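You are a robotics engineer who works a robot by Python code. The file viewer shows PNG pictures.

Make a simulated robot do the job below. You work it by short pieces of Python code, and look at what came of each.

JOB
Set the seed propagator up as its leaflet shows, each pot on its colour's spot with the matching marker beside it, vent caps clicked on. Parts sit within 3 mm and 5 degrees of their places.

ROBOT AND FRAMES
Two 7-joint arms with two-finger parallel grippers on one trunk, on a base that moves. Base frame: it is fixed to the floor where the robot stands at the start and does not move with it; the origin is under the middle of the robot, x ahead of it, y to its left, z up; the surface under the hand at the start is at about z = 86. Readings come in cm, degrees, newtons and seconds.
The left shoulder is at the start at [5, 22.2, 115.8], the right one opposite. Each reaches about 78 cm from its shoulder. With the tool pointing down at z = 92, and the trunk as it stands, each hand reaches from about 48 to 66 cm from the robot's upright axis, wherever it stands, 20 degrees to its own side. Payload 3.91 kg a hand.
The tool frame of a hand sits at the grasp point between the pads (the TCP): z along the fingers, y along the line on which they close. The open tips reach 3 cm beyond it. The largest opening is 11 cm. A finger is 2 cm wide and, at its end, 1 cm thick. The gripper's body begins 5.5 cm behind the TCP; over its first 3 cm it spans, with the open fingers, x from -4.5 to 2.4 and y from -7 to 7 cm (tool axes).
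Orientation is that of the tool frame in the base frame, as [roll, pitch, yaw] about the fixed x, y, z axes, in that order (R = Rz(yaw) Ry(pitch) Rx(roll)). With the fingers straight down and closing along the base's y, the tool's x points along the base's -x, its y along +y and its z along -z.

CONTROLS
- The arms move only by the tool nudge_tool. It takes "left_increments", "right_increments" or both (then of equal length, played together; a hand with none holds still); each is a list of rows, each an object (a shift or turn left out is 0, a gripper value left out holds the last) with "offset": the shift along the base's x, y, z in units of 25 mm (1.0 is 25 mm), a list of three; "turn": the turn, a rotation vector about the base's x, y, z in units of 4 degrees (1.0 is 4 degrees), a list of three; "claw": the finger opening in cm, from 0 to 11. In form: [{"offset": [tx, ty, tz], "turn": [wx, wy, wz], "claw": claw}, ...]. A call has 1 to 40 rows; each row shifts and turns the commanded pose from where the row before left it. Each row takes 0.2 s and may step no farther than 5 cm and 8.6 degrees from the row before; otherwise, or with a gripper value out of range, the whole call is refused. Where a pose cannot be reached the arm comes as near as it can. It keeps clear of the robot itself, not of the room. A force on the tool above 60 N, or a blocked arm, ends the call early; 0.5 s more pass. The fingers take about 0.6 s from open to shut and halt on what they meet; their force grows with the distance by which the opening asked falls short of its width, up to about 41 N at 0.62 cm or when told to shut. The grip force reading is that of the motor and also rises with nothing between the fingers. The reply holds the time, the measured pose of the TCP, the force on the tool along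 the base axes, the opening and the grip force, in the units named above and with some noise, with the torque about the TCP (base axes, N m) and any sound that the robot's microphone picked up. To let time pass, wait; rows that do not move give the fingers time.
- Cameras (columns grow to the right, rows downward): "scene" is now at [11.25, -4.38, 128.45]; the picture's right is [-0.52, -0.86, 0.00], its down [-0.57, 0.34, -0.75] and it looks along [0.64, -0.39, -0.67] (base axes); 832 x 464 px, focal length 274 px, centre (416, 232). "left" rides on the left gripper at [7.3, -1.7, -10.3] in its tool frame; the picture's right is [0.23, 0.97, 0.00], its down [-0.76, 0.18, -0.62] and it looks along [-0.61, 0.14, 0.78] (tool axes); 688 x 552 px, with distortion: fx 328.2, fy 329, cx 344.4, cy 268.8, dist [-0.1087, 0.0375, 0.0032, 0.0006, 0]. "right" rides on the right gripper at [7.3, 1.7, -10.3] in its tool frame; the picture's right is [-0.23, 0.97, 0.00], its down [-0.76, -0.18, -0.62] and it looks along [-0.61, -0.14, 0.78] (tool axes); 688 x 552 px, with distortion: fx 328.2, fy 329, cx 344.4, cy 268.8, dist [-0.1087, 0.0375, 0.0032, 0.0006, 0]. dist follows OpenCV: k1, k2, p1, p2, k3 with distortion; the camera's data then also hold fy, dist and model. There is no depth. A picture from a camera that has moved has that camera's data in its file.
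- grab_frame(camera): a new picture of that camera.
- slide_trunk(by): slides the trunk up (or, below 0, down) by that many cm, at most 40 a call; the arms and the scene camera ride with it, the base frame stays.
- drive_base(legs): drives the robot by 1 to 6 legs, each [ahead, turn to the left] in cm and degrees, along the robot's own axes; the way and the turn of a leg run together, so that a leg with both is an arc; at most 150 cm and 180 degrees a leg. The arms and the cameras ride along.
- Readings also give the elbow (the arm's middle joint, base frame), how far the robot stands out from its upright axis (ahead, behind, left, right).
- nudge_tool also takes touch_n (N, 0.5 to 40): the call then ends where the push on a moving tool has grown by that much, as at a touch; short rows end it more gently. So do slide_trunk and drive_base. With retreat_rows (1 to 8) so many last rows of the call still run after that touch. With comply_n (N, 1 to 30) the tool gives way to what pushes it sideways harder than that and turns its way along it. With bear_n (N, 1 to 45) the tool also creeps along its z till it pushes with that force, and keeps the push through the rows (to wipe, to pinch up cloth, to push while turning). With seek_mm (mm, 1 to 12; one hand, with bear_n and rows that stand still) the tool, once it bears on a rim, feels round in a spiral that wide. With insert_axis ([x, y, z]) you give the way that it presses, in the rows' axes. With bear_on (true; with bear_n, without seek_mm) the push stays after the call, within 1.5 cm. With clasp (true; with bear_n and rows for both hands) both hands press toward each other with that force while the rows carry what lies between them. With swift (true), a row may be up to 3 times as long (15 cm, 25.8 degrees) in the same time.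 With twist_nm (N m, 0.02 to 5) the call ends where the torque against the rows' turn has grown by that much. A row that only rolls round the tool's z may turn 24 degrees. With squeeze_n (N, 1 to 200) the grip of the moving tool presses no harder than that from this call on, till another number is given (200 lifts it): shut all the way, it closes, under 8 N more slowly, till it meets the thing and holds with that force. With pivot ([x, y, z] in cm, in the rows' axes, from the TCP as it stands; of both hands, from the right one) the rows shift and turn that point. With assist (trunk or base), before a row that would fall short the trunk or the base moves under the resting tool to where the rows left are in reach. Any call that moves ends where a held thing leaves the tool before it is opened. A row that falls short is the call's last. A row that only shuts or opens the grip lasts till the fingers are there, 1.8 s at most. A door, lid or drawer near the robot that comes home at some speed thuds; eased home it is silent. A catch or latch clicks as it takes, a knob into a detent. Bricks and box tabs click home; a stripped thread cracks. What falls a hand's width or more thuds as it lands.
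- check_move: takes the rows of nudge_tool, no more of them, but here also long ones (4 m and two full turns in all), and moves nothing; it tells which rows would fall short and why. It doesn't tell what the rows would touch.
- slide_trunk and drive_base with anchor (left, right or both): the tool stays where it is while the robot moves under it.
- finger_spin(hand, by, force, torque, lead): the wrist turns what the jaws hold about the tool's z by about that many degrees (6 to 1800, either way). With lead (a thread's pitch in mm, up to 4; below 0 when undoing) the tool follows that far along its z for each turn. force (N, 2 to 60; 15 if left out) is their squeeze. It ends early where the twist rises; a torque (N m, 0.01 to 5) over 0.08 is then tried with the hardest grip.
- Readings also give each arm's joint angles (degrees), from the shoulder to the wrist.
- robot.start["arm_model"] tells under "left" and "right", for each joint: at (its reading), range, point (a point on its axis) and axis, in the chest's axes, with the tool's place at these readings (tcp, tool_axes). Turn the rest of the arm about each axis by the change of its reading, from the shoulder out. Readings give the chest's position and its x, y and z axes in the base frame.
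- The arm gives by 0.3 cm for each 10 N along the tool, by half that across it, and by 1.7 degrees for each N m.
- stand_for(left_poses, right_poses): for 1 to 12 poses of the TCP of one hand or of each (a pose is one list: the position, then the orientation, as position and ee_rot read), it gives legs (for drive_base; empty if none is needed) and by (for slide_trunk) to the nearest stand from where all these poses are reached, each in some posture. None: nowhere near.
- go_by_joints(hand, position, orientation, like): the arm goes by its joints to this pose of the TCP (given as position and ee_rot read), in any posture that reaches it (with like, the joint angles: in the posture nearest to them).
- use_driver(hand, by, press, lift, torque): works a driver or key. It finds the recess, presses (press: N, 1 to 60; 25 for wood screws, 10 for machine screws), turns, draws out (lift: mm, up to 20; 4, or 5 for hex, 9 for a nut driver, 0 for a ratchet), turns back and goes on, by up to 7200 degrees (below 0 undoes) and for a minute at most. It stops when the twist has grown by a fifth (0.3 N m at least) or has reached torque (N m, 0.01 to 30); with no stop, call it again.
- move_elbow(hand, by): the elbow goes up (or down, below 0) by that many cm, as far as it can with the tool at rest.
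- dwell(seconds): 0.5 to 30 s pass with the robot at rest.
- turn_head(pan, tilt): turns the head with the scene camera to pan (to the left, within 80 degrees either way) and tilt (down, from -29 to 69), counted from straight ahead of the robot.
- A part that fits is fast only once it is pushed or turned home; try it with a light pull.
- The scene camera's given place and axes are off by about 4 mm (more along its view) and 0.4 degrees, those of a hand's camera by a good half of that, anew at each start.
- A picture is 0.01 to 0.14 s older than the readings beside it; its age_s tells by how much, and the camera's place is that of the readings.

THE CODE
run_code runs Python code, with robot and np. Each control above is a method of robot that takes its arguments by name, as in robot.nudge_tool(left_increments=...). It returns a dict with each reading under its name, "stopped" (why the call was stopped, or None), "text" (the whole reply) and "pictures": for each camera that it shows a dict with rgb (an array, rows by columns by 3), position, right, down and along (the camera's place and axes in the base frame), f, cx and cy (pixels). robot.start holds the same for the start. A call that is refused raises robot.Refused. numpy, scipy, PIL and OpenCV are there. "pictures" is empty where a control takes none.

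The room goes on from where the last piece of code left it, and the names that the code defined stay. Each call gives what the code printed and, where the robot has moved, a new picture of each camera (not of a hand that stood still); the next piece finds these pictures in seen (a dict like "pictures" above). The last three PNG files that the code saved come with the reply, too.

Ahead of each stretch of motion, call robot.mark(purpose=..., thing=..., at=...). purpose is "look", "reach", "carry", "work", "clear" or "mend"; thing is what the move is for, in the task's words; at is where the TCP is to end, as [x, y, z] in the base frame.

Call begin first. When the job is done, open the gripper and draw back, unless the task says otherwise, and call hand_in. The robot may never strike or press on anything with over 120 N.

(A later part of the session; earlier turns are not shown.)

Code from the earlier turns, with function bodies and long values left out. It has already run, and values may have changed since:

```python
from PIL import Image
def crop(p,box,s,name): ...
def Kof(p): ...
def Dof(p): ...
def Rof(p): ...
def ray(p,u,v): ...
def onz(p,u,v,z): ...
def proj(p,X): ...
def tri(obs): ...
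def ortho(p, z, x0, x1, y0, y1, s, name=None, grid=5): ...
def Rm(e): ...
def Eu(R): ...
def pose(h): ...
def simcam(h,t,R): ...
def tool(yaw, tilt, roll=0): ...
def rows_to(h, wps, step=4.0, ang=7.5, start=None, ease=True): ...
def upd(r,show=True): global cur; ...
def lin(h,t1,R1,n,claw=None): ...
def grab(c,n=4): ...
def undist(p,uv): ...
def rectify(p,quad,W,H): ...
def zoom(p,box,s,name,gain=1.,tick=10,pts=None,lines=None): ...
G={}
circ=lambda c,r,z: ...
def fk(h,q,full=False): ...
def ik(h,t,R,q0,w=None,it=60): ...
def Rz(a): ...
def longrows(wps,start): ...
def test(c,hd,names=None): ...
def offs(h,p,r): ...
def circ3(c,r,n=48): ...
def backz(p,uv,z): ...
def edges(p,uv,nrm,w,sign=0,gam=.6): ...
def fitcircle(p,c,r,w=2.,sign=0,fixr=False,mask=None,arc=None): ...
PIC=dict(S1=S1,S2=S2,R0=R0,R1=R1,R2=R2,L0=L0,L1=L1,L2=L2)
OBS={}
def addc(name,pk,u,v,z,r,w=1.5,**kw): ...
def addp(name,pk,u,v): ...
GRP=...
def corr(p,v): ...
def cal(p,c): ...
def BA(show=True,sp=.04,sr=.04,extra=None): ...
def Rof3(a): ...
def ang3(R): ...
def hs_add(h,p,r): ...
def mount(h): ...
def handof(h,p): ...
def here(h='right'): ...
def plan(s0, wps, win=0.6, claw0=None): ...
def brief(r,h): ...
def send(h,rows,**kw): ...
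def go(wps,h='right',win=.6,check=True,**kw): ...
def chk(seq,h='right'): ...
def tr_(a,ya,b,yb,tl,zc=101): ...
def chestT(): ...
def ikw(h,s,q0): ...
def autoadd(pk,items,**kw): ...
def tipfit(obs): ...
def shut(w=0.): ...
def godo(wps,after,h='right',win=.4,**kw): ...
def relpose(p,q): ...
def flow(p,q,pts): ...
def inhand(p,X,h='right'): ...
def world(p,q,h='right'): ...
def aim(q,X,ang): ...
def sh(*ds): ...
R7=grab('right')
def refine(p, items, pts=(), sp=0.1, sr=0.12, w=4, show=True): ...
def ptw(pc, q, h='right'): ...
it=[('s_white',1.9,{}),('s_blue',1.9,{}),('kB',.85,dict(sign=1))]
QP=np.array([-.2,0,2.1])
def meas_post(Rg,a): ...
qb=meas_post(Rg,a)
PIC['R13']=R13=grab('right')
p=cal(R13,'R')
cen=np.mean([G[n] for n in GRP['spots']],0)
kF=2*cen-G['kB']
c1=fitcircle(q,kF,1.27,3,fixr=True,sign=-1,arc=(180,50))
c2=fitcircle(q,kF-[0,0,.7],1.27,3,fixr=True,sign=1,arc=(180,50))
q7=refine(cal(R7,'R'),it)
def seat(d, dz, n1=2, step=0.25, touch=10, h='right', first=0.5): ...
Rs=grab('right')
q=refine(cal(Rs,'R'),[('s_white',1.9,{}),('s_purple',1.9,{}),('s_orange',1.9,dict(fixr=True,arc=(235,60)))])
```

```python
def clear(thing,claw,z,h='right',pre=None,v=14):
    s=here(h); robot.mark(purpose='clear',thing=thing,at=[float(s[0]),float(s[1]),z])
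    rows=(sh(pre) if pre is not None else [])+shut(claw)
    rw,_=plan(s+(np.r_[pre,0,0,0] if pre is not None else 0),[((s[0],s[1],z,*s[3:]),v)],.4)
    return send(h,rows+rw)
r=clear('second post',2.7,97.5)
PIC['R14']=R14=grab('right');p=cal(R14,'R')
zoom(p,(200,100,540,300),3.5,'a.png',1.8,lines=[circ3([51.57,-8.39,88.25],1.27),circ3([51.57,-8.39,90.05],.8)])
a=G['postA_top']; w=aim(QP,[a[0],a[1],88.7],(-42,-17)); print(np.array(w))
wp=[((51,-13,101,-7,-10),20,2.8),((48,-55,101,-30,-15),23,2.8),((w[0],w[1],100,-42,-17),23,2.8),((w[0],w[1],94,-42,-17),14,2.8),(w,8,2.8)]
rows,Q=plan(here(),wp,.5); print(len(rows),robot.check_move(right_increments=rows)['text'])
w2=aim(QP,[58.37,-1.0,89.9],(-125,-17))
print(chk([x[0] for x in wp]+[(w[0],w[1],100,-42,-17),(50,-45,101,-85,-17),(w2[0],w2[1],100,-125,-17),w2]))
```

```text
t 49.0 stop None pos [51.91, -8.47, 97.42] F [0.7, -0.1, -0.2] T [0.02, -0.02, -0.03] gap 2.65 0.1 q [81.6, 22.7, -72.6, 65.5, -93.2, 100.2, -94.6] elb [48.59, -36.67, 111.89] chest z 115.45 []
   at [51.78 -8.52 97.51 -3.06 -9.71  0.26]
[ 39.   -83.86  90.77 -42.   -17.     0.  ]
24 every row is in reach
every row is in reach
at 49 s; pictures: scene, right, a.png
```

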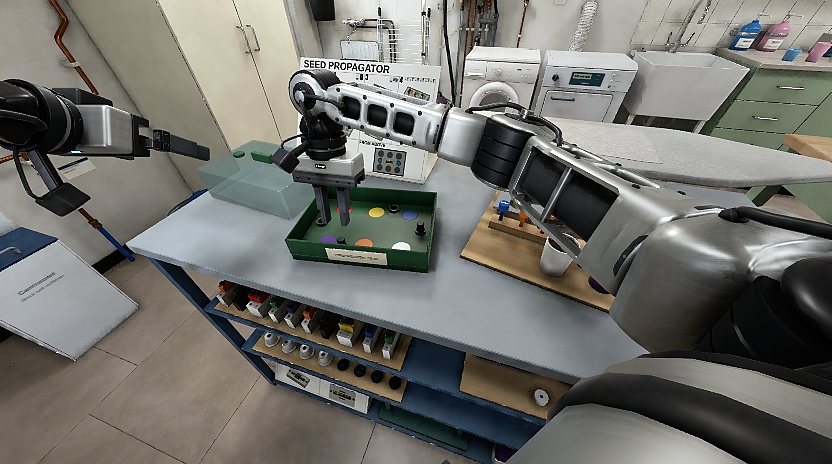

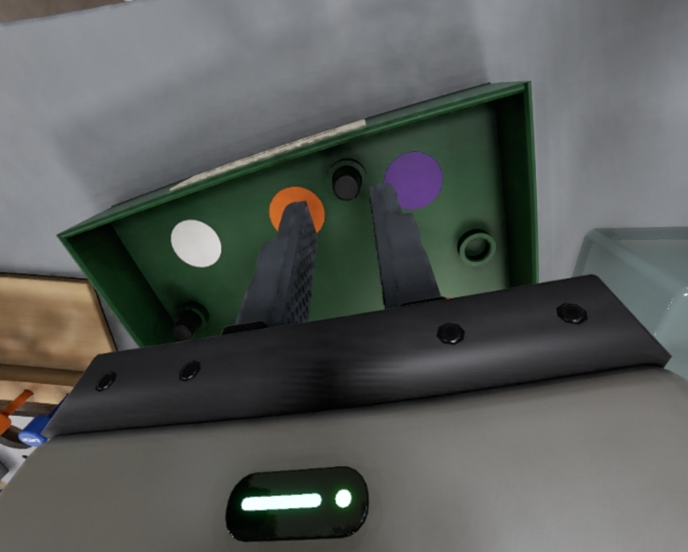

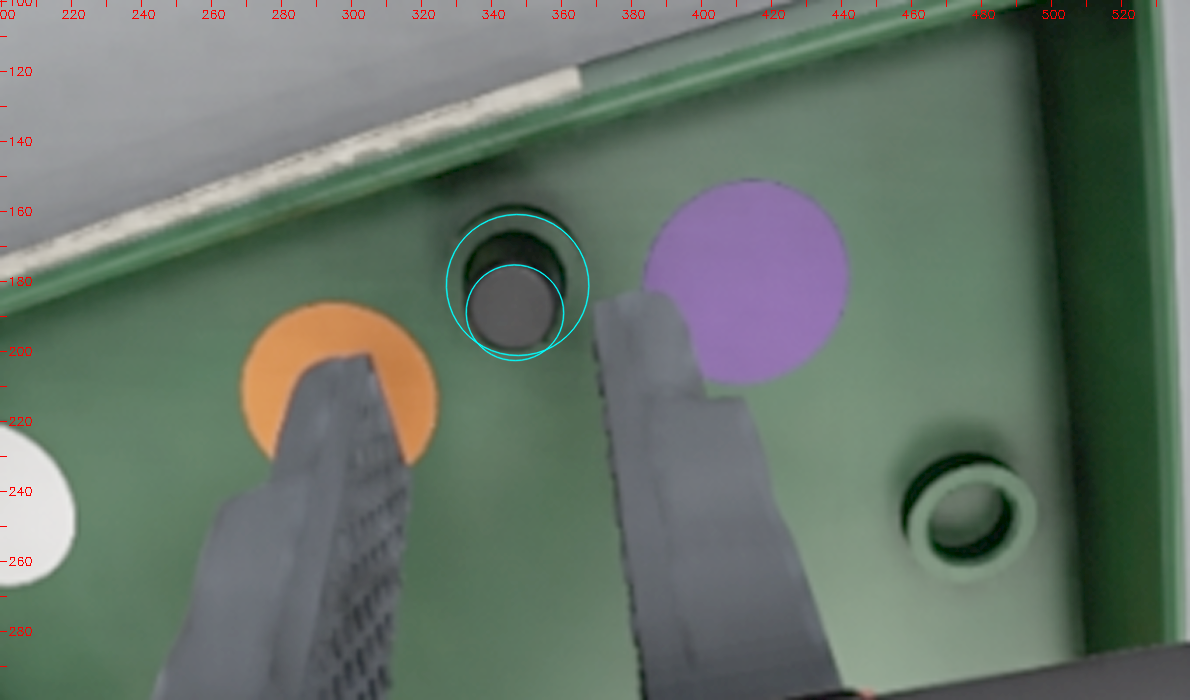

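```python
autoadd('R14',[('s_white',1.9),('s_purple',1.9),('s_orange',1.9)],w=3)
p=cal(R14,'R'); c=fitcircle(p,G['kL'],.85,3,sign=1); print(c); OBS['kL']['R14']=proj(p,c[0])[0]
addp('tFL','R14',531,81.7);addp('tFR','R14',57,234.8)
ZB=86.6;HP=2.5
robot.mark(purpose='reach',thing='third post',at=list(w[:3]))
r=godo(wp,shut(),win=.5)
BA(False,sp=.09,sr=.08); print(G['kL'],G['kB'],G['kR'])
Rg=grab('right'); qb=meas_post(Rg,a)
```

```text
s_white R14 [-0.67 -0.69] c [ 53.06 -20.45  87.43] r 1.926 0.04 60
s_purple R14 [-0.62 -0.73] c [52.86 -4.38 87.44] r 1.878 0.1 50
s_orange R14 [-0.96 -0.69] c [ 52.96 -12.42  87.44] r 1.914 0.07 45
(array([58.4 , -1.  , 88.08]), np.float64(0.8622952340698515), 0.1320123738253221, 52)
t 54.8 stop None pos [39.16, -83.64, 90.77] F [-0.4, -0.1, -0.5] T [0.01, -0.02, 0.0] gap 1.49 19.3 q [85.3, 139.7, -104.0, 82.3, -77.2, 89.7, -157.8] elb [17.88, -76.73, 116.56] chest z 115.54 []
   at [ 39.1  -83.81  90.79 -41.93 -17.34  -0.05]
cost 78.4 {'S': array([ 0.08, -0.03,  0.23,  0.45, -0.21, -0.47]), 'R': array([ 0.09,  0.18,  0.35, -0.1 , -0.14, -0.  ]), 'L': array([ 0.41,  0.07, -0.27, -0.04, -0.25,  0.1 ])} sdR [0.08 0.1  0.12 0.13 0.1  0.09]
L0 [ 0.03  0.02 -0.02  0.   -0.02  0.01] rms 0.21 []
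L1 [ 0.01 -0.01 -0.01 -0.01 -0.   -0.  ] rms 0.01 []
R0 [-0.01  0.06  0.    0.03  0.01 -0.01] rms 0.08 []
R1 [ 0.06  0.04 -0.08 -0.05  0.11  0.02] rms 0.31 []
R11 [-0.06 -0.12  0.14 -0.01  0.01  0.02] rms 0.15 []
R12 [ 0.03 -0.04  0.02 -0.02 -0.02 -0.04] rms 0.29 []
R13 [ 0.01  0.   -0.12 -0.01  0.01  0.02] rms 0.12 []
R14 [ 0.01  0.   -0.02  0.05 -0.    0.  ] rms 0.22 []
R2 [-0.01  0.01  0.02  0.05 -0.03  0.  ] rms 0.27 []
R3 [-0.05  0.    0.03 -0.03 -0.04 -0.01] rms 0.09 []
R5 [ 0.    0.13  0.03  0.02  0.01 -0.04] rms 0.06 []
R6 [-0.05 -0.    0.07 -0.02 -0.02  0.02] rms 0.21 []
R7 [ 0.1  -0.05 -0.04 -0.01 -0.02  0.01] rms 0.13 []
S1 [-0.02 -0.01  0.02  0.01  0.03 -0.01] rms 0.26 []
S2 [ 0.03  0.01 -0.01  0.01 -0.04 -0.01] rms 0.28 []
[58.44 -0.98 88.09] [ 65.7  -16.24  88.1 ] [ 58.81 -23.64  88.08]
top [ 38.76 -83.47  89.1 ] bot [ 38.79 -83.5   86.7 ] 0.09969380296596803 0.055088973126247054 16 18 qb [-0.81  0.02  4.14]
at 55 s; pictures: scene, right, a.png
```

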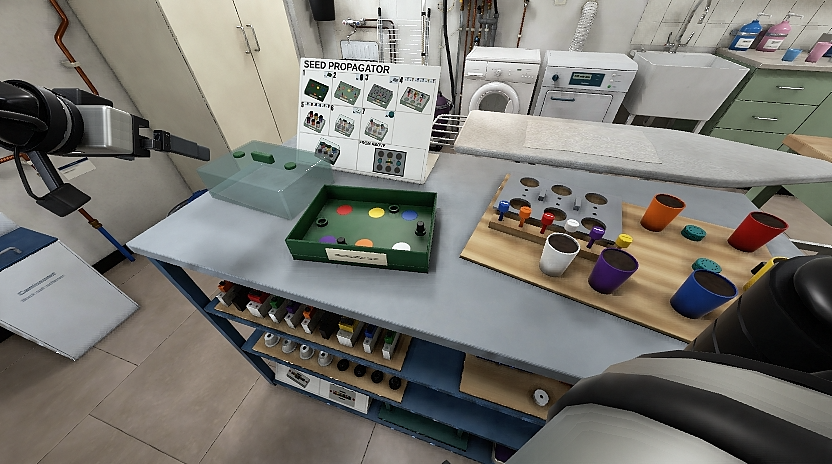

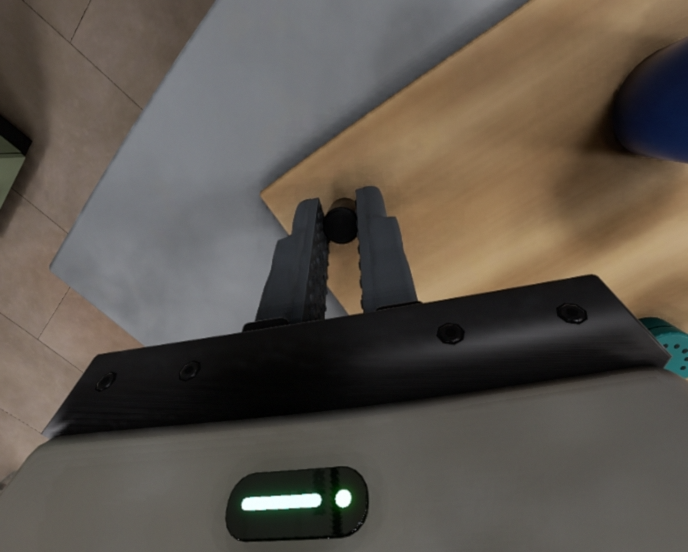

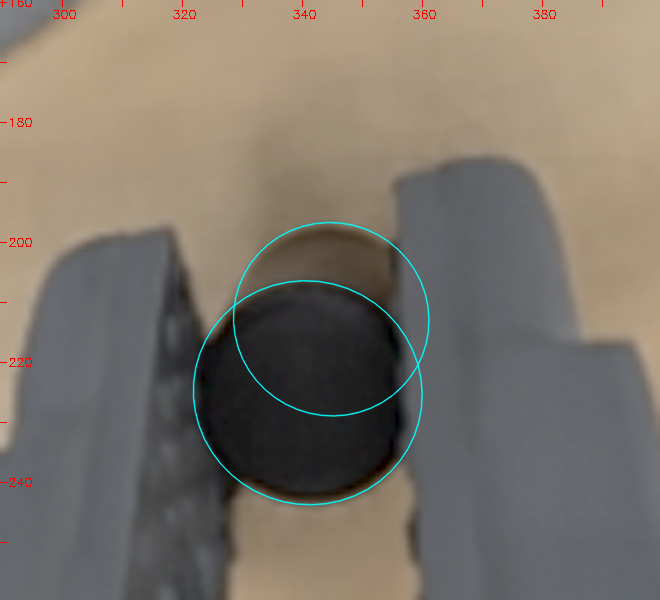

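```python
b=G['kL']; s=here(); tl=s[4]; w=aim(qb,[b[0],b[1],89.6],(-120,tl))
robot.mark(purpose='carry',thing='third post to the left socket',at=list(w[:3]))
r=go([((s[0],s[1],100.5,-42,tl),16),((w[0],w[1],100.5,-120,tl),23),(w,12)])
PIC['R15']=R15=grab('right');p=cal(R15,'R')
zoom(p,(280,150,410,270),8,'b.png',1.8,lines=[circ3([b[0],b[1],88.2],1.27),circ3(world(R15,qb),.8)])
```

```text
t 60.8 stop None pos [58.3, -1.26, 93.71] F [-0.4, 0.2, 0.1] T [-0.01, 0.0, -0.01] gap 1.49 21.3 q [77.4, 16.0, -71.0, 55.1, -113.6, 78.9, 16.6] elb [46.87, -33.48, 109.75] chest z 115.41 []
   at [  58.41   -1.07   93.84 -120.01  -17.16   -0.07]
at 61 s; pictures: scene, right, b.png
```

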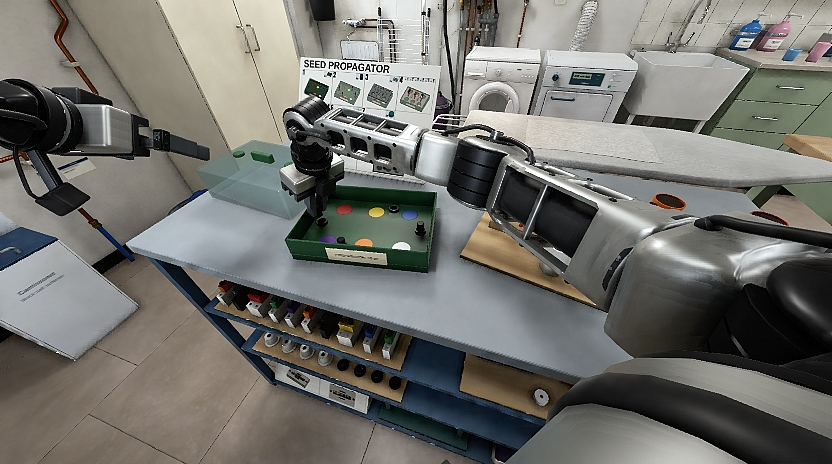

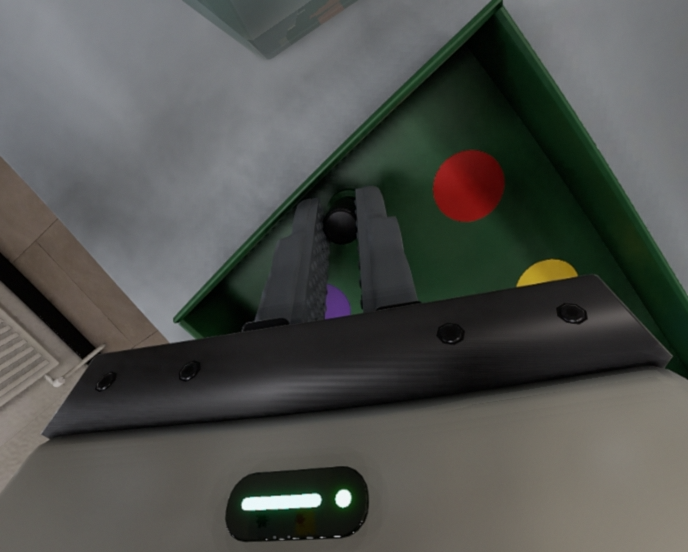

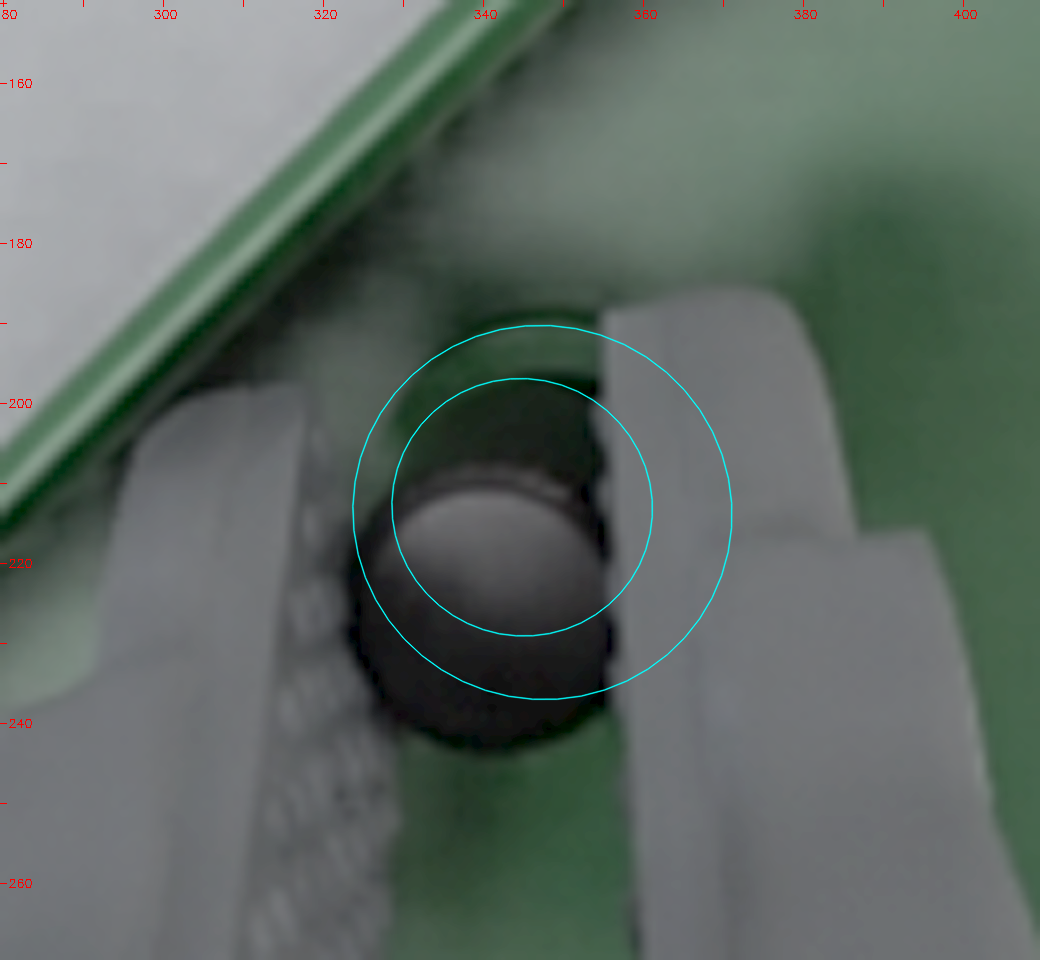

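```python
zoom(p,(160,295,220,345),10,'a.png',1.8,pts=[G['tFL']])
autoadd('R15',[('s_red',1.9)],w=5)
addp('tFL','R15',172.7,321)
BA(False,sp=.09,sr=.08); print(G['kL'],G['s_red'],G['s_yellow'],G['s_purple'],G['tBL'])
p=cal(R15,'R')
itL=[('s_red',1.9,{}),('s_yellow',1.9,dict(fixr=True,arc=(75,55)))]
q=refine(p,itL,pts=[('tFL',(172.7,321))]); k=np.array([G['kL'][0],G['kL'][1],88.2])
print(fitcircle(q,k,1.27,3,fixr=True,sign=-1,arc=(80,35)),'post',ptw(q,qb))
zoom(q,(280,150,410,270),8,'b.png',2.5,lines=[circ3(k,1.27),circ3(k-[0,0,.7],1.27)])
```

```text
s_red R15 [0.47 0.17] c [64.22 -4.27 87.44] r 1.932 0.09 60
cost 81.4 {'S': array([ 0.09,  0.03,  0.25,  0.43, -0.2 , -0.48]), 'R': array([ 0.06,  0.13,  0.37, -0.08, -0.16, -0.04]), 'L': array([ 0.36,  0.01, -0.27, -0.  , -0.31,  0.11])} sdR [0.07 0.09 0.12 0.13 0.1  0.08]
L0 [ 0.03  0.01 -0.02  0.01 -0.02  0.01] rms 0.23 []
L1 [ 0.01 -0.01 -0.01 -0.01 -0.   -0.  ] rms 0.01 []
R0 [-0.01  0.05  0.    0.03  0.01 -0.01] rms 0.07 []
R1 [ 0.06  0.03 -0.08 -0.06  0.11  0.03] rms 0.31 []
R11 [-0.07 -0.1   0.13 -0.    0.01  0.03] rms 0.13 []
R12 [ 0.05 -0.04  0.03 -0.02 -0.03 -0.04] rms 0.29 []
R13 [ 0.01 -0.01 -0.11 -0.01 -0.    0.02] rms 0.11 []
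R14 [ 0.01 -0.   -0.02  0.05 -0.01  0.03] rms 0.23 []
R15 [-0.   -0.06  0.01 -0.01  0.   -0.06] rms 0.14 []
R2 [-0.01  0.01  0.02  0.05 -0.03  0.01] rms 0.27 []
R3 [-0.04  0.01  0.03 -0.03 -0.03 -0.01] rms 0.09 []
R5 [-0.01  0.16  0.02  0.02  0.01 -0.04] rms 0.06 []
R6 [-0.06  0.02  0.06 -0.01 -0.02  0.02] rms 0.18 []
R7 [ 0.09 -0.03 -0.04 -0.01 -0.02  0.01] rms 0.13 []
S1 [-0.01 -0.01  0.03  0.01  0.04 -0.02] rms 0.27 []
S2 [ 0.02  0.02 -0.02  0.01 -0.05 -0.  ] rms 0.29 []
[58.4  -1.   88.07] [64.25 -4.2  87.38] [ 64.27 -12.24  87.38] [52.89 -4.37 87.38] [68.45  1.79 91.39]
   refine shift [ 0.03 -0.   -0.05] rot [-0.08  0.12 -0.2 ] res 0.43
(array([58.6 , -0.98, 88.2 ]), 1.27, 0.1609659422350416, 8) post [58.67 -0.66 89.59]
at 61 s; pictures: a.png, b.png
```

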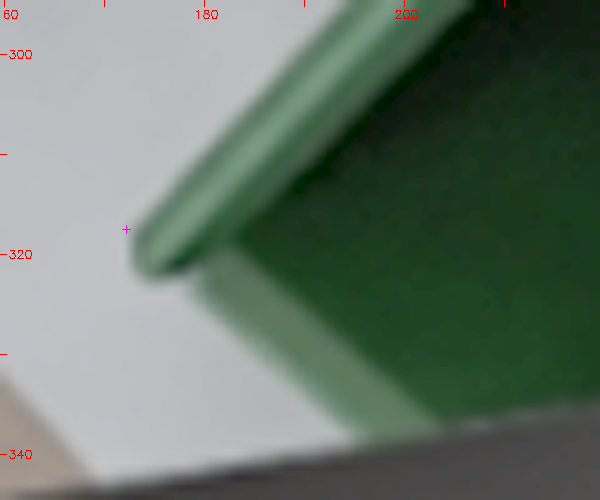

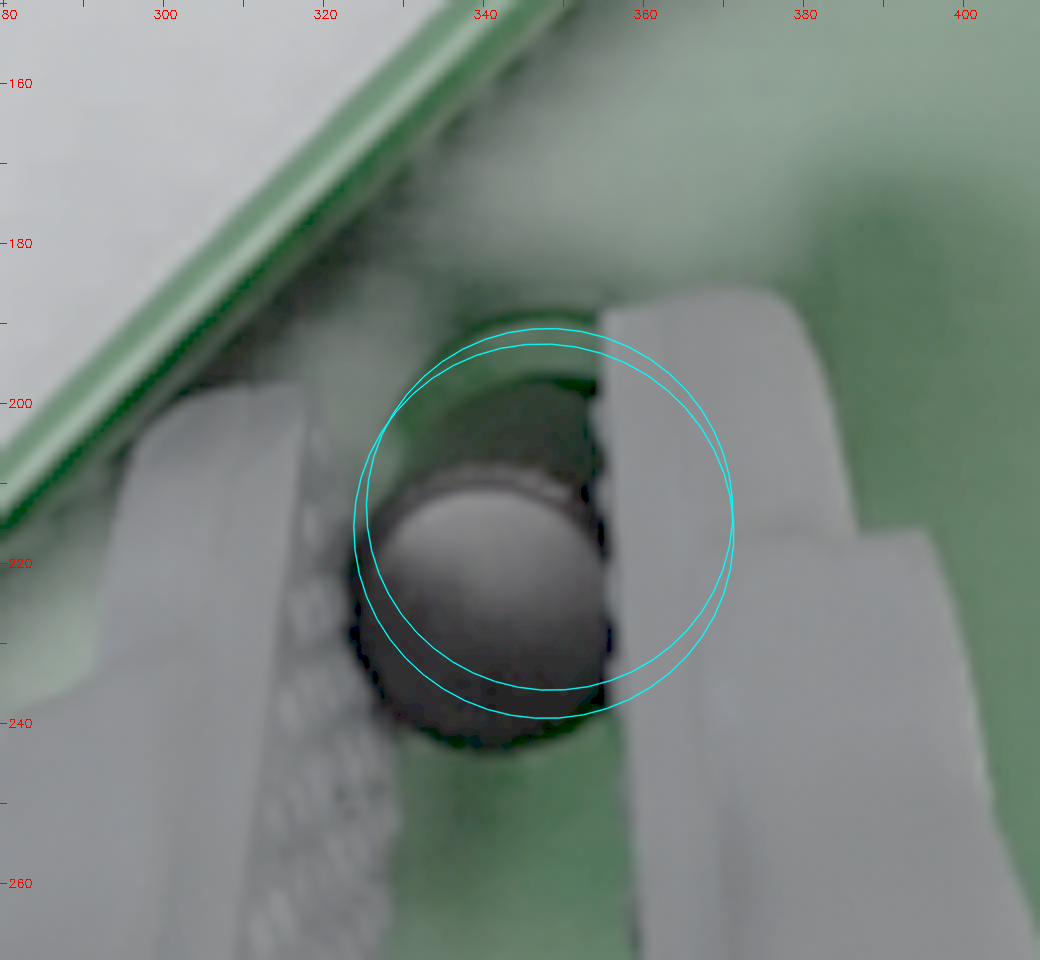

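```python
def meas_post(Rg,a=None):
    p=cal(Rg,'R'); yw=ang3(handof('right',Rg)[1])[0]
    g=world(Rg,QP); g=np.array([g[0],g[1],0])
    ct,_,m1,n1=fitcircle(p,g+[0,0,ZB+HP],.8,4,fixr=True,sign=1,arc=(yw,50))
    cb,_,m2,n2=fitcircle(p,g+[0,0,ZB+.1],.8,4,fixr=True,sign=1,arc=(yw+180,55))
    pm=(ct+cb)/2; qb=inhand(Rg,[pm[0],pm[1],ZB]); print('top',ct,'bot',cb,round(m1,2),round(m2,2),n1,n2,'qb',qb)
    return qb
qb=meas_post(Rg)
del OBS['tFL']['R15']
R15b=grab('right',16); p=cal(R15b,'R')
q=refine(p,itL+[('s_purple',1.9,dict(fixr=True,arc=(30,30)))],sr=.06)
c1=fitcircle(q,k-[0,0,.7]+[.1,.05,0],1.27,2.5,fixr=True,sign=1,arc=(95,45)); print(c1,'post',ptw(q,qb))
for X in ((349,188.3),(340,190),(332,196),(328.5,203)): print(onz(q,*X,87.5),np.linalg.norm(onz(q,*X,87.5)[:2]-c1[0][:2]),np.linalg.norm(onz(q,*X,87.5)[:2]-k[:2]))
im=zoom(q,(310,175,380,250),14,None,1,lines=[]); im=np.clip((im.astype(float)-5)*4.5,0,255).astype(np.uint8); Image.fromarray(im).save('b.png')
```

```text
top [ 38.71 -83.45  89.1 ] bot [ 38.75 -83.49  86.7 ] 0.1 0.05 16 18 qb [-0.76  0.01  4.15]
   refine shift [-0.01  0.08  0.03] rot [-0.03  0.06 -0.18] res 0.87
(array([58.51, -0.87, 87.5 ]), 1.27, 0.15079088728032083, 12) post [58.66 -0.54 89.68]
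[59.33  0.05 87.5 ] 1.2326260536900484 1.40348159955274
[58.91  0.31 87.5 ] 1.2469574682293272 1.4044156208716647
[58.36  0.37 87.5 ] 1.2495762782431425 1.3659917323909627
[57.95  0.22 87.5 ] 1.2273840693522127 1.295507694842695
at 61 s; pictures: b.png
```

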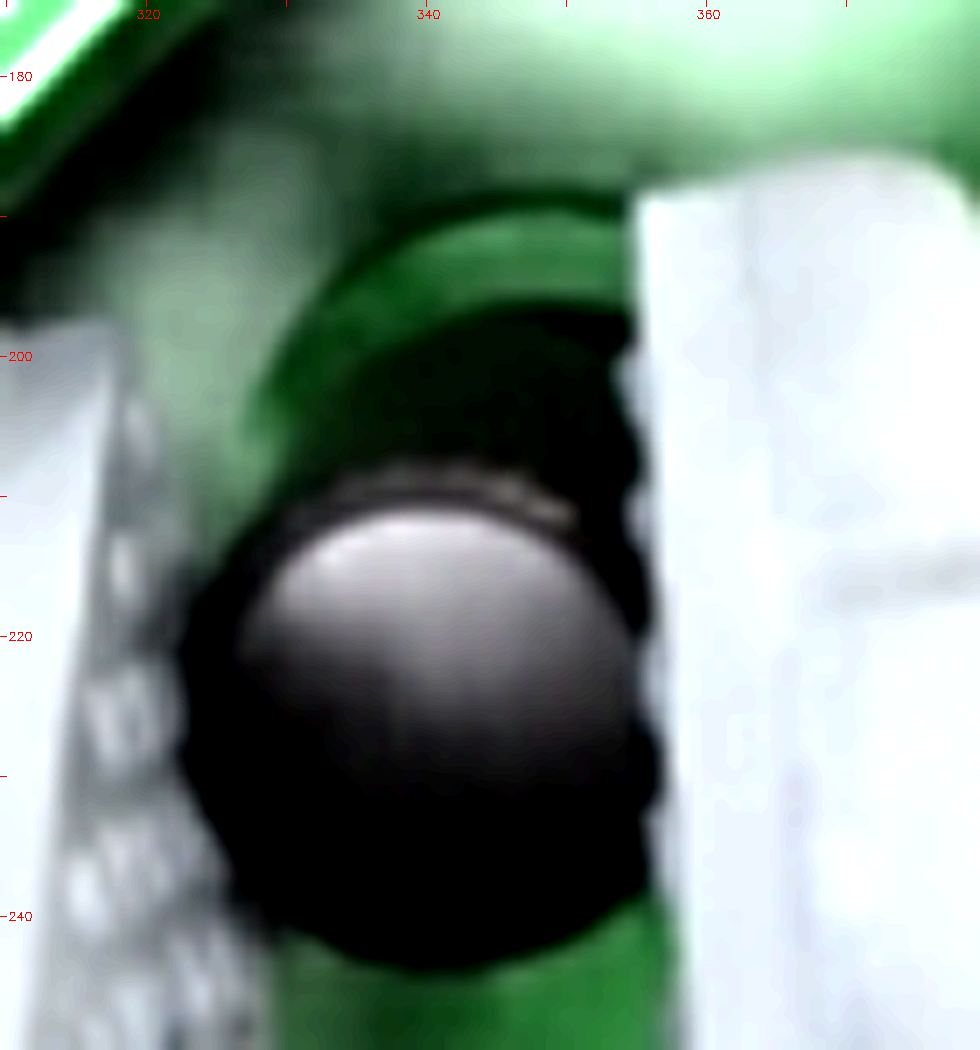

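```python
robot.mark(purpose='carry',thing='third post into the left socket',at=[58.2,-1.5,91.6])
r=seat((-.15,-.34),2.45,first=.7,step=.3,touch=9)
Rs=grab('right'); q=refine(cal(Rs,'R'),itL,sr=.06); print('post',ptw(q,qb))
zoom(q,(280,150,410,270),6,'b.png',2.2)
```

```text
t 62.7 stop None pos [58.11, -1.53, 91.57] F [0.9, 1.9, 5.0] T [0.05, -0.05, 0.0] gap 1.49 21.1 q [75.2, 16.9, -71.6, 56.3, -114.4, 76.6, 17.2] elb [46.8, -34.04, 108.55] chest z 115.42 []
   at [  58.24   -1.49   91.63 -120.14  -17.53   -0.08]
   refine shift [ 0.03  0.09 -0.02] rot [-0.03  0.05 -0.11] res 0.51
post [58.52 -0.94 87.43]
at 63 s; pictures: scene, right, b.png
```

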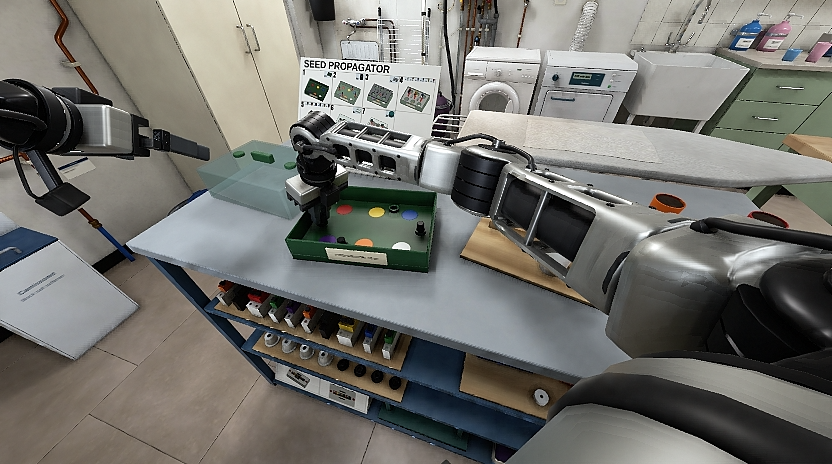

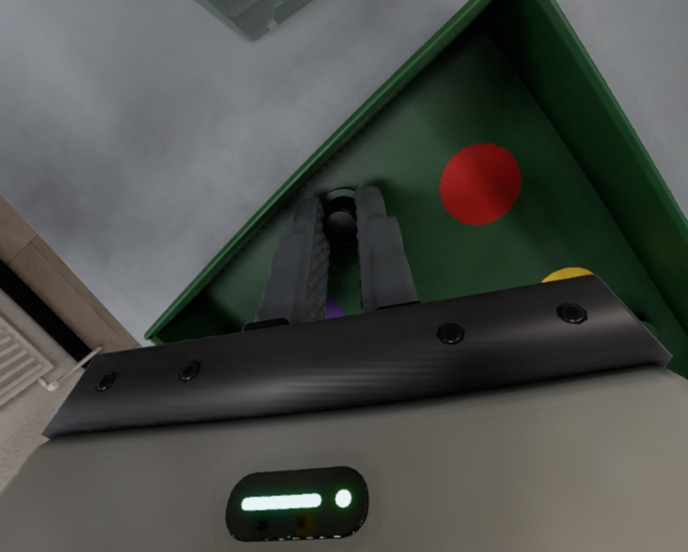

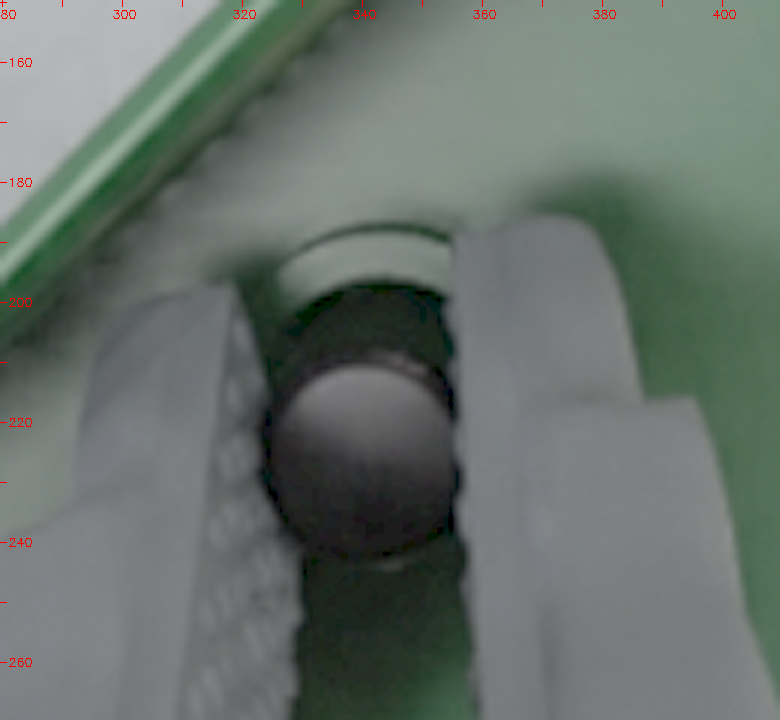

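```python
r=clear('third post',2.4,97.5,pre=(0,0,.15))
PIC['R16']=R16=grab('right');p=cal(R16,'R')
zoom(p,(200,100,540,300),3.5,'a.png',1.8,lines=[circ3([58.42,-.98,88.2],1.27),circ3([58.42,-.98,90.0],.8)])
a=G['postD_top']; w=aim(QP,[a[0],a[1],88.6],(-72,0)); print(np.array(w))
wp=[((57,-6,101,-116,-15),20,3.0),((55,-50,101,-90,-5),23,3.0),((w[0],w[1],101,-72,0),23,3.0),((w[0],w[1],94,-72,0),14,3.0),(w,8,3.0)]
rows,Q=plan(here(),wp,.5); print(len(rows),robot.check_move(right_increments=rows)['text'])
w2=aim(QP,[65.7,-16.24,89.6],(0,0))
print(chk([x[0] for x in wp]+[(w[0],w[1],100.5,-72,0),(w2[0],w2[1],100,0,0),w2]))
```

```text
t 64.7 stop None pos [58.02, -1.54, 97.01] F [-0.4, 0.3, 0.4] T [-0.01, -0.04, 0.01] gap 2.37 0.1 q [80.3, 17.5, -70.1, 58.5, -112.1, 82.5, 17.9] elb [47.23, -34.06, 110.84] chest z 115.41 []
   at [  58.13   -1.56   97.18 -120.04  -17.42   -0.12]
[ 57.24 -88.42  90.7  -72.     0.     0.  ]
27 every row is in reach
every row is in reach
at 65 s; pictures: scene, right, a.png
```

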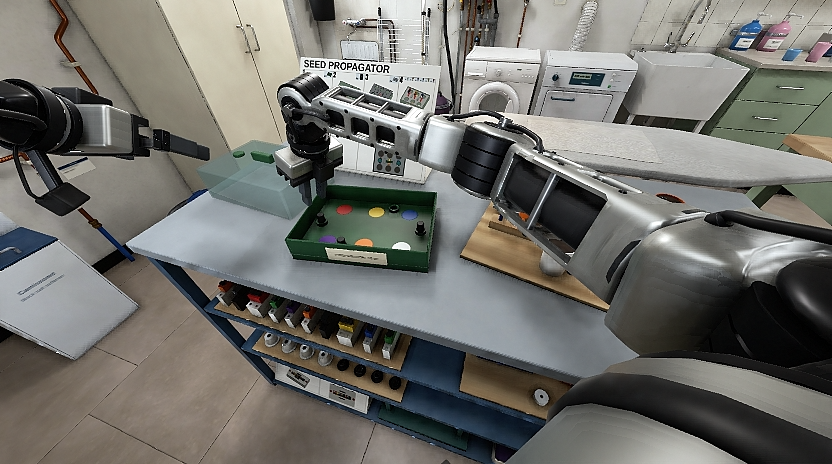

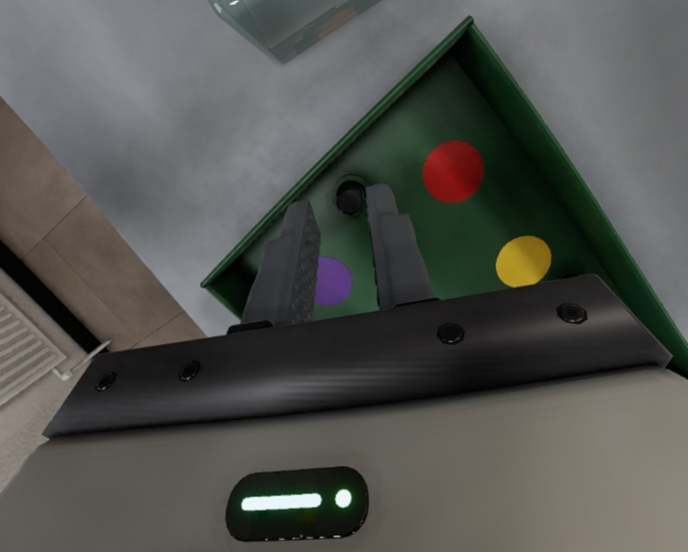

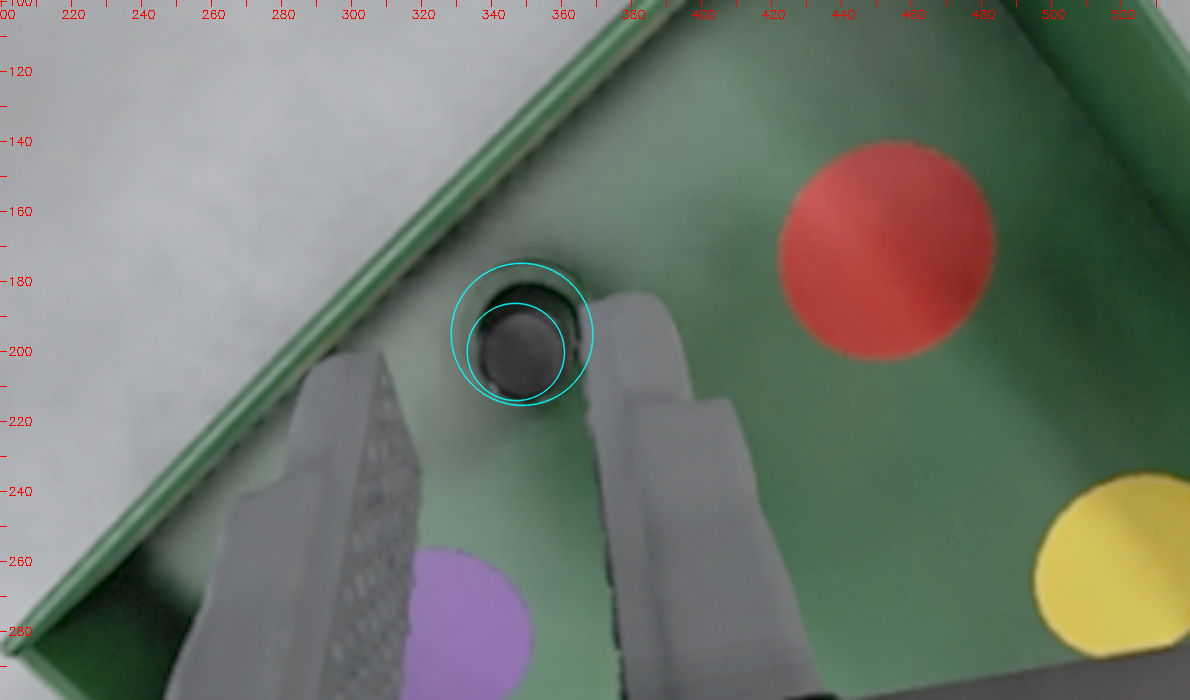

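```python
autoadd('R16',[('s_red',1.9),('s_yellow',1.9)],w=4)
robot.mark(purpose='reach',thing='fourth post',at=list(w[:3]))
r=go(wp[:3]+[((w[0],w[1],98.5,-72,0),12,3.0)],win=.5)
PIC['R17']=R17=grab('right');p=cal(R17,'R')
zoom(p,(60,0,688,330),2.2,'a.png',1.6,lines=[circ3(G['postD_top'],.8),circ3(G['yellow'],2.7),circ3(G['red'],2.7),circ3(G['cap1'],1.7),circ3(G['cap2'],1.7)])
```

```text
s_red R16 [0.84 1.59] c [64.23 -4.31 87.38] r 1.933 0.09 60
s_yellow R16 [2.01 1.03] c [ 64.34 -12.39  87.38] r 1.932 0.08 55
t 69.6 stop None pos [57.01, -88.48, 98.46] F [-0.1, -0.1, -1.1] T [0.02, -0.01, 0.04] gap 2.97 0.1 q [71.1, 113.3, -84.1, 48.3, -76.8, 86.2, -133.1] elb [31.82, -74.5, 118.79] chest z 115.52 []
   at [ 57.09 -88.43  98.46 -71.87   0.11   0.09]
at 70 s; pictures: scene, right, a.png
```

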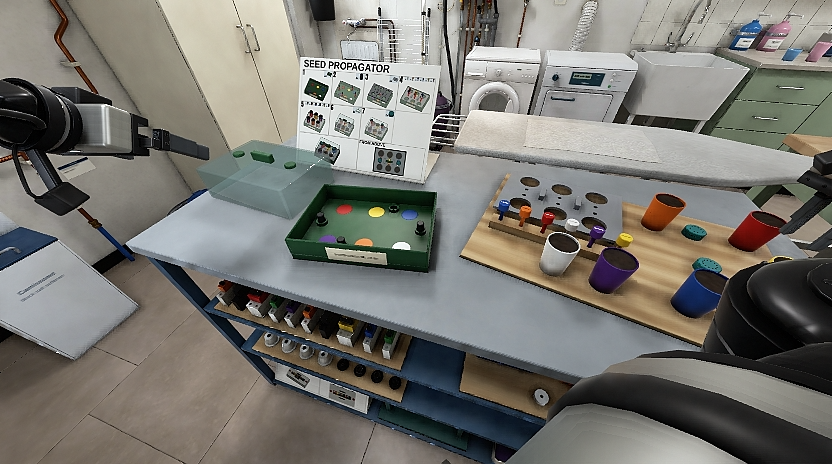

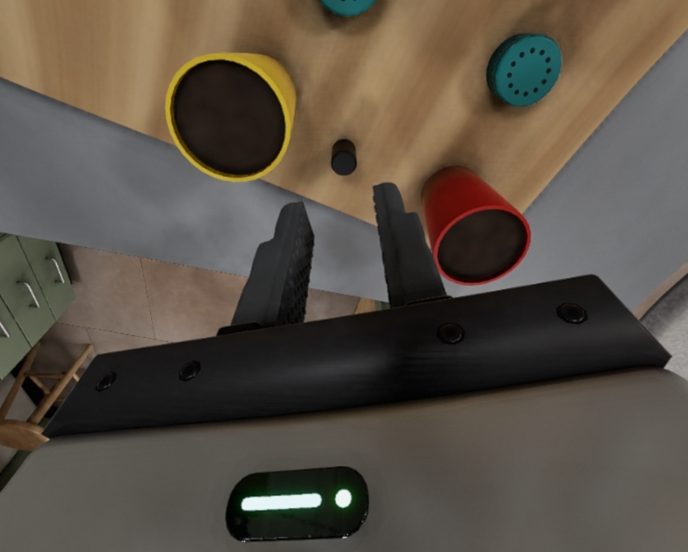

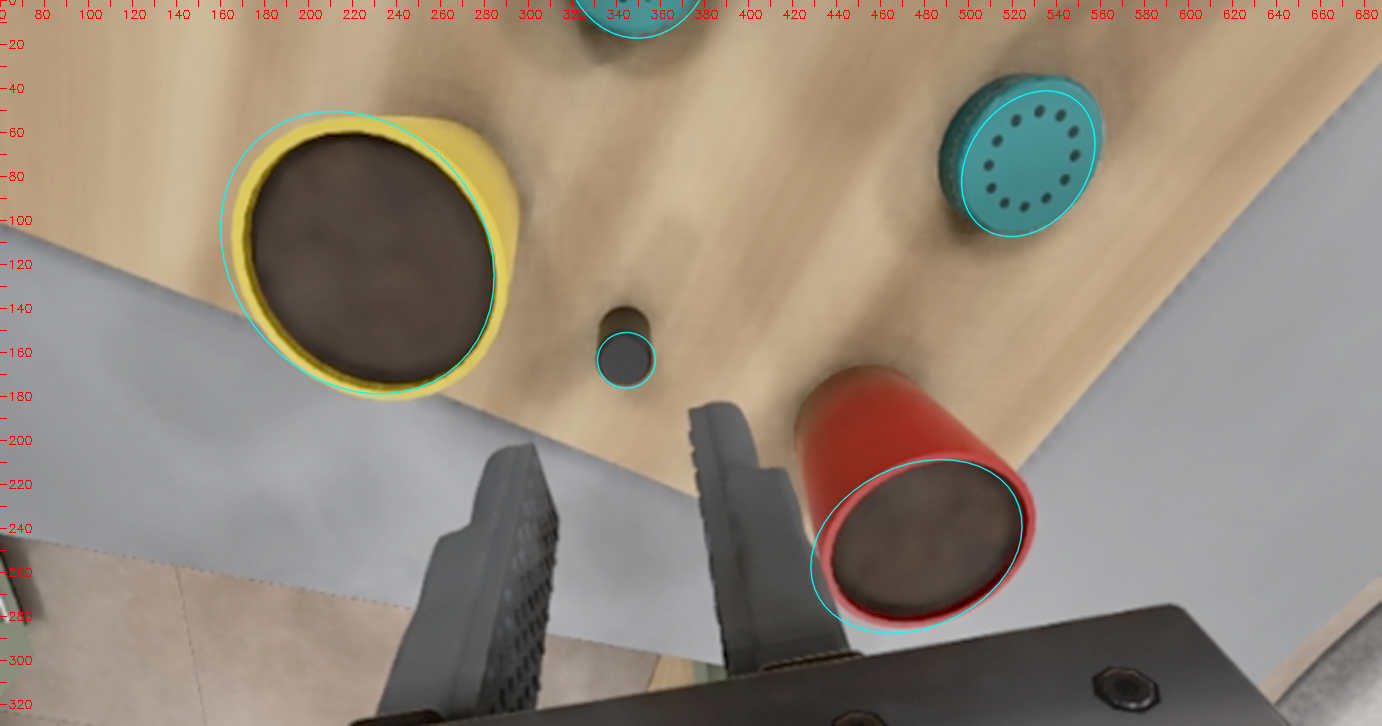

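```python
autoadd('R17',[('postD_top',.76)],w=3)
c=fitcircle(p,G['postD_top'],.76,3)[0]
w=aim(QP,[c[0],c[1],88.6],(-72,0))
r=godo([(w,9,2.6)],shut(),win=.4)
Rg=grab('right'); qb=meas_post(Rg)
assert 1.3<r['right_finger_gap']<1.7
b=G['kB']; s=here(); w=aim(qb,[b[0],b[1],89.6],(0,s[4]))
robot.mark(purpose='carry',thing='fourth post to the back socket',at=list(w[:3]))
r=go([((s[0],s[1],101,-72,0),16),((w[0],w[1],100.5,0,0),23),(w,12)])
PIC['R18']=R18=grab('right');p=cal(R18,'R')
zoom(p,(280,140,410,260),8,'b.png',1.8,lines=[circ3([b[0],b[1],88.2],1.27),circ3(world(R18,qb),.8)])
```

```text
postD_top R17 [-0.78 -1.01] c [ 57.25 -88.55  89.08] r 0.8 0.12 54
t 72.7 stop None pos [57.17, -88.51, 90.57] F [0.0, 1.1, 0.3] T [-0.03, 0.03, 0.02] gap 1.45 24.4 q [81.1, 109.8, -105.0, 46.3, -71.5, 75.8, -133.8] elb [32.82, -74.34, 116.22] chest z 115.61 []
   at [ 57.26 -88.31  90.61 -72.21  -0.03  -0.46]
top [ 57.36 -88.58  89.1 ] bot [ 57.36 -88.64  86.7 ] 0.07 0.04 17 19 qb [-0.32  0.04  4.01]
t 78.2 stop None pos [65.24, -16.28, 93.72] F [0.6, 0.4, 0.0] T [0.02, 0.02, 0.0] gap 1.44 24.5 q [78.1, 30.5, -69.7, 53.8, -106.7, 94.9, -119.2] elb [49.49, -40.38, 110.63] chest z 115.62 []
   at [ 65.22 -16.29  93.66   0.07   0.16   0.28]
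at 78 s; pictures: scene, right, b.png
```

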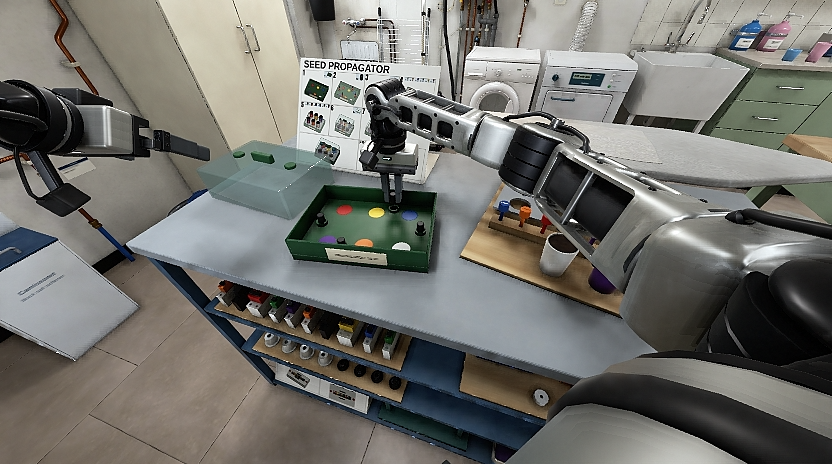

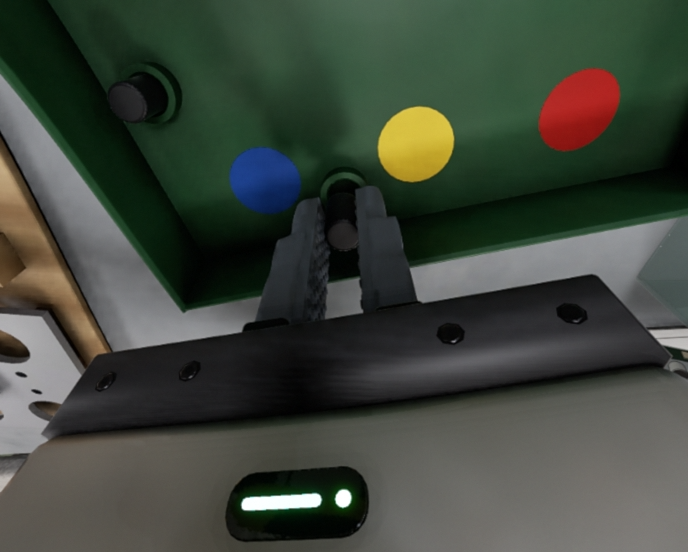

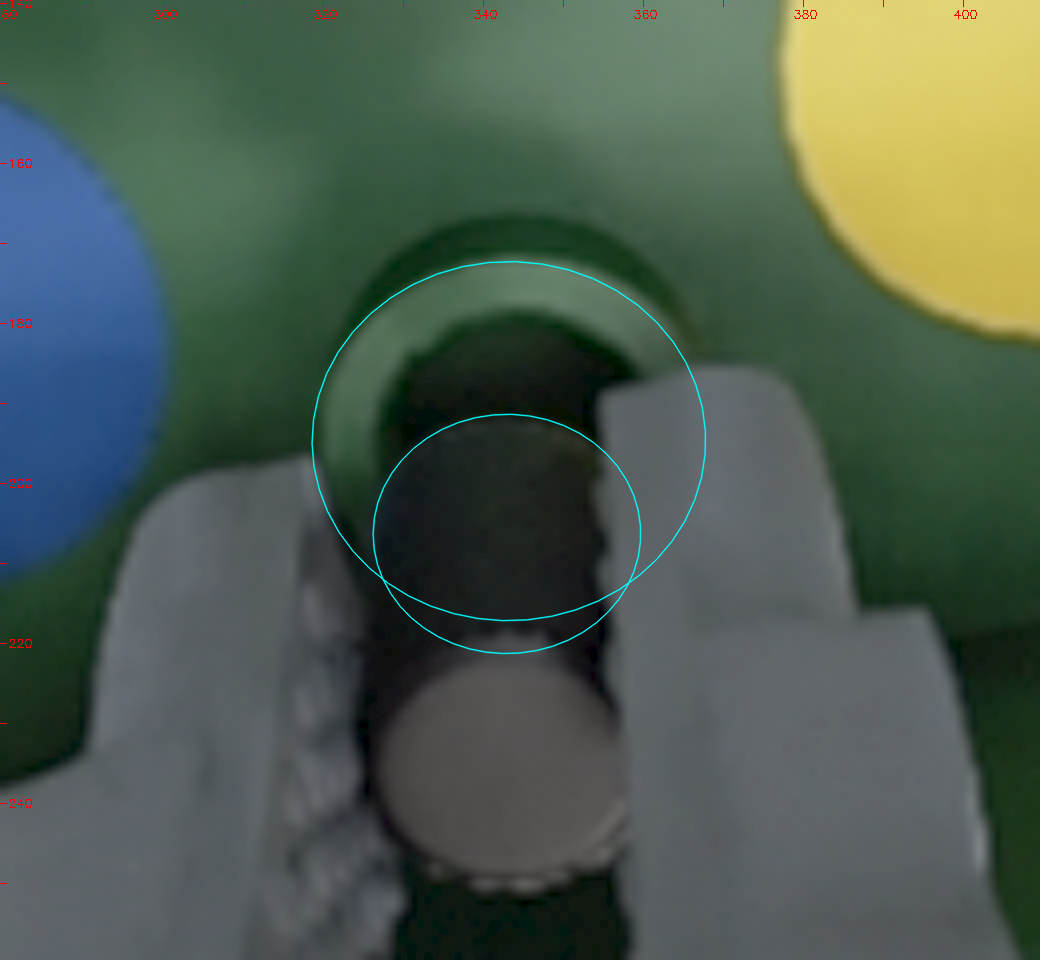

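```python
itB=[('s_red',1.9,{}),('s_yellow',1.9,{}),('s_blue',1.9,{})]
autoadd('R18',[('s_red',1.9),('s_yellow',1.9),('s_blue',1.9)],w=4)
q=refine(p,itB); k=np.array([b[0],b[1],88.15])
c1=fitcircle(q,k,1.26,2.5,fixr=True,sign=-1,arc=(180,65)); c2=fitcircle(q,k-[0,0,.7],1.26,2.5,fixr=True,sign=1,arc=(180,55)); pw=ptw(q,qb); print(b,c1,c2,'post',pw)
print('post R top',fitcircle(q,[58.8,-23.65,89.95],.78,3))
d=((c1[0]+c2[0]+b)/3-pw)[:2]; print(d)
assert np.linalg.norm(d)<.45
r=seat(d,pw[2]-87.45+.3,first=.7,step=.3,touch=9)
Rs=grab('right'); q=refine(cal(Rs,'R'),itB); print('post',ptw(q,qb))
```

```text
s_red R18 [ 1.42 -2.82] c [64.12 -4.15 87.38] r 1.918 0.1 60
s_yellow R18 [ 0.79 -1.28] c [ 64.21 -12.19  87.38] r 1.907 0.09 60
s_blue R18 [ 1.26 -1.  ] c [ 64.32 -20.2   87.39] r 1.905 0.14 59
   refine shift [ 0.04 -0.01  0.04] rot [ 0.03  0.23 -0.2 ] res 0.39
[ 65.67 -16.24  88.07] (array([ 65.72, -16.26,  88.15]), 1.26, 0.05042260946392947, 21) (array([ 65.71, -16.25,  87.45]), 1.26, 0.08974516728128892, 19) post [ 65.59 -16.3   89.69]
post R top (array([ 58.76, -23.58,  89.95]), np.float64(0.7798967962585631), 0.20348541683393323, 57)
[0.12 0.05]
t 80.2 stop None pos [65.51, -16.31, 91.39] F [-1.0, 0.1, 3.5] T [-0.02, 0.03, -0.01] gap 1.44 23.7 q [76.2, 29.7, -70.2, 51.8, -107.2, 92.2, -120.3] elb [49.09, -40.25, 109.83] chest z 115.63 []
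   at [ 65.43 -16.33  91.37  -0.01   0.11   0.3 ]
   refine shift [0.04 0.06 0.  ] rot [ 0.03  0.23 -0.15] res 0.48
post [ 65.79 -16.26  87.36]
at 80 s; pictures: scene, right
```

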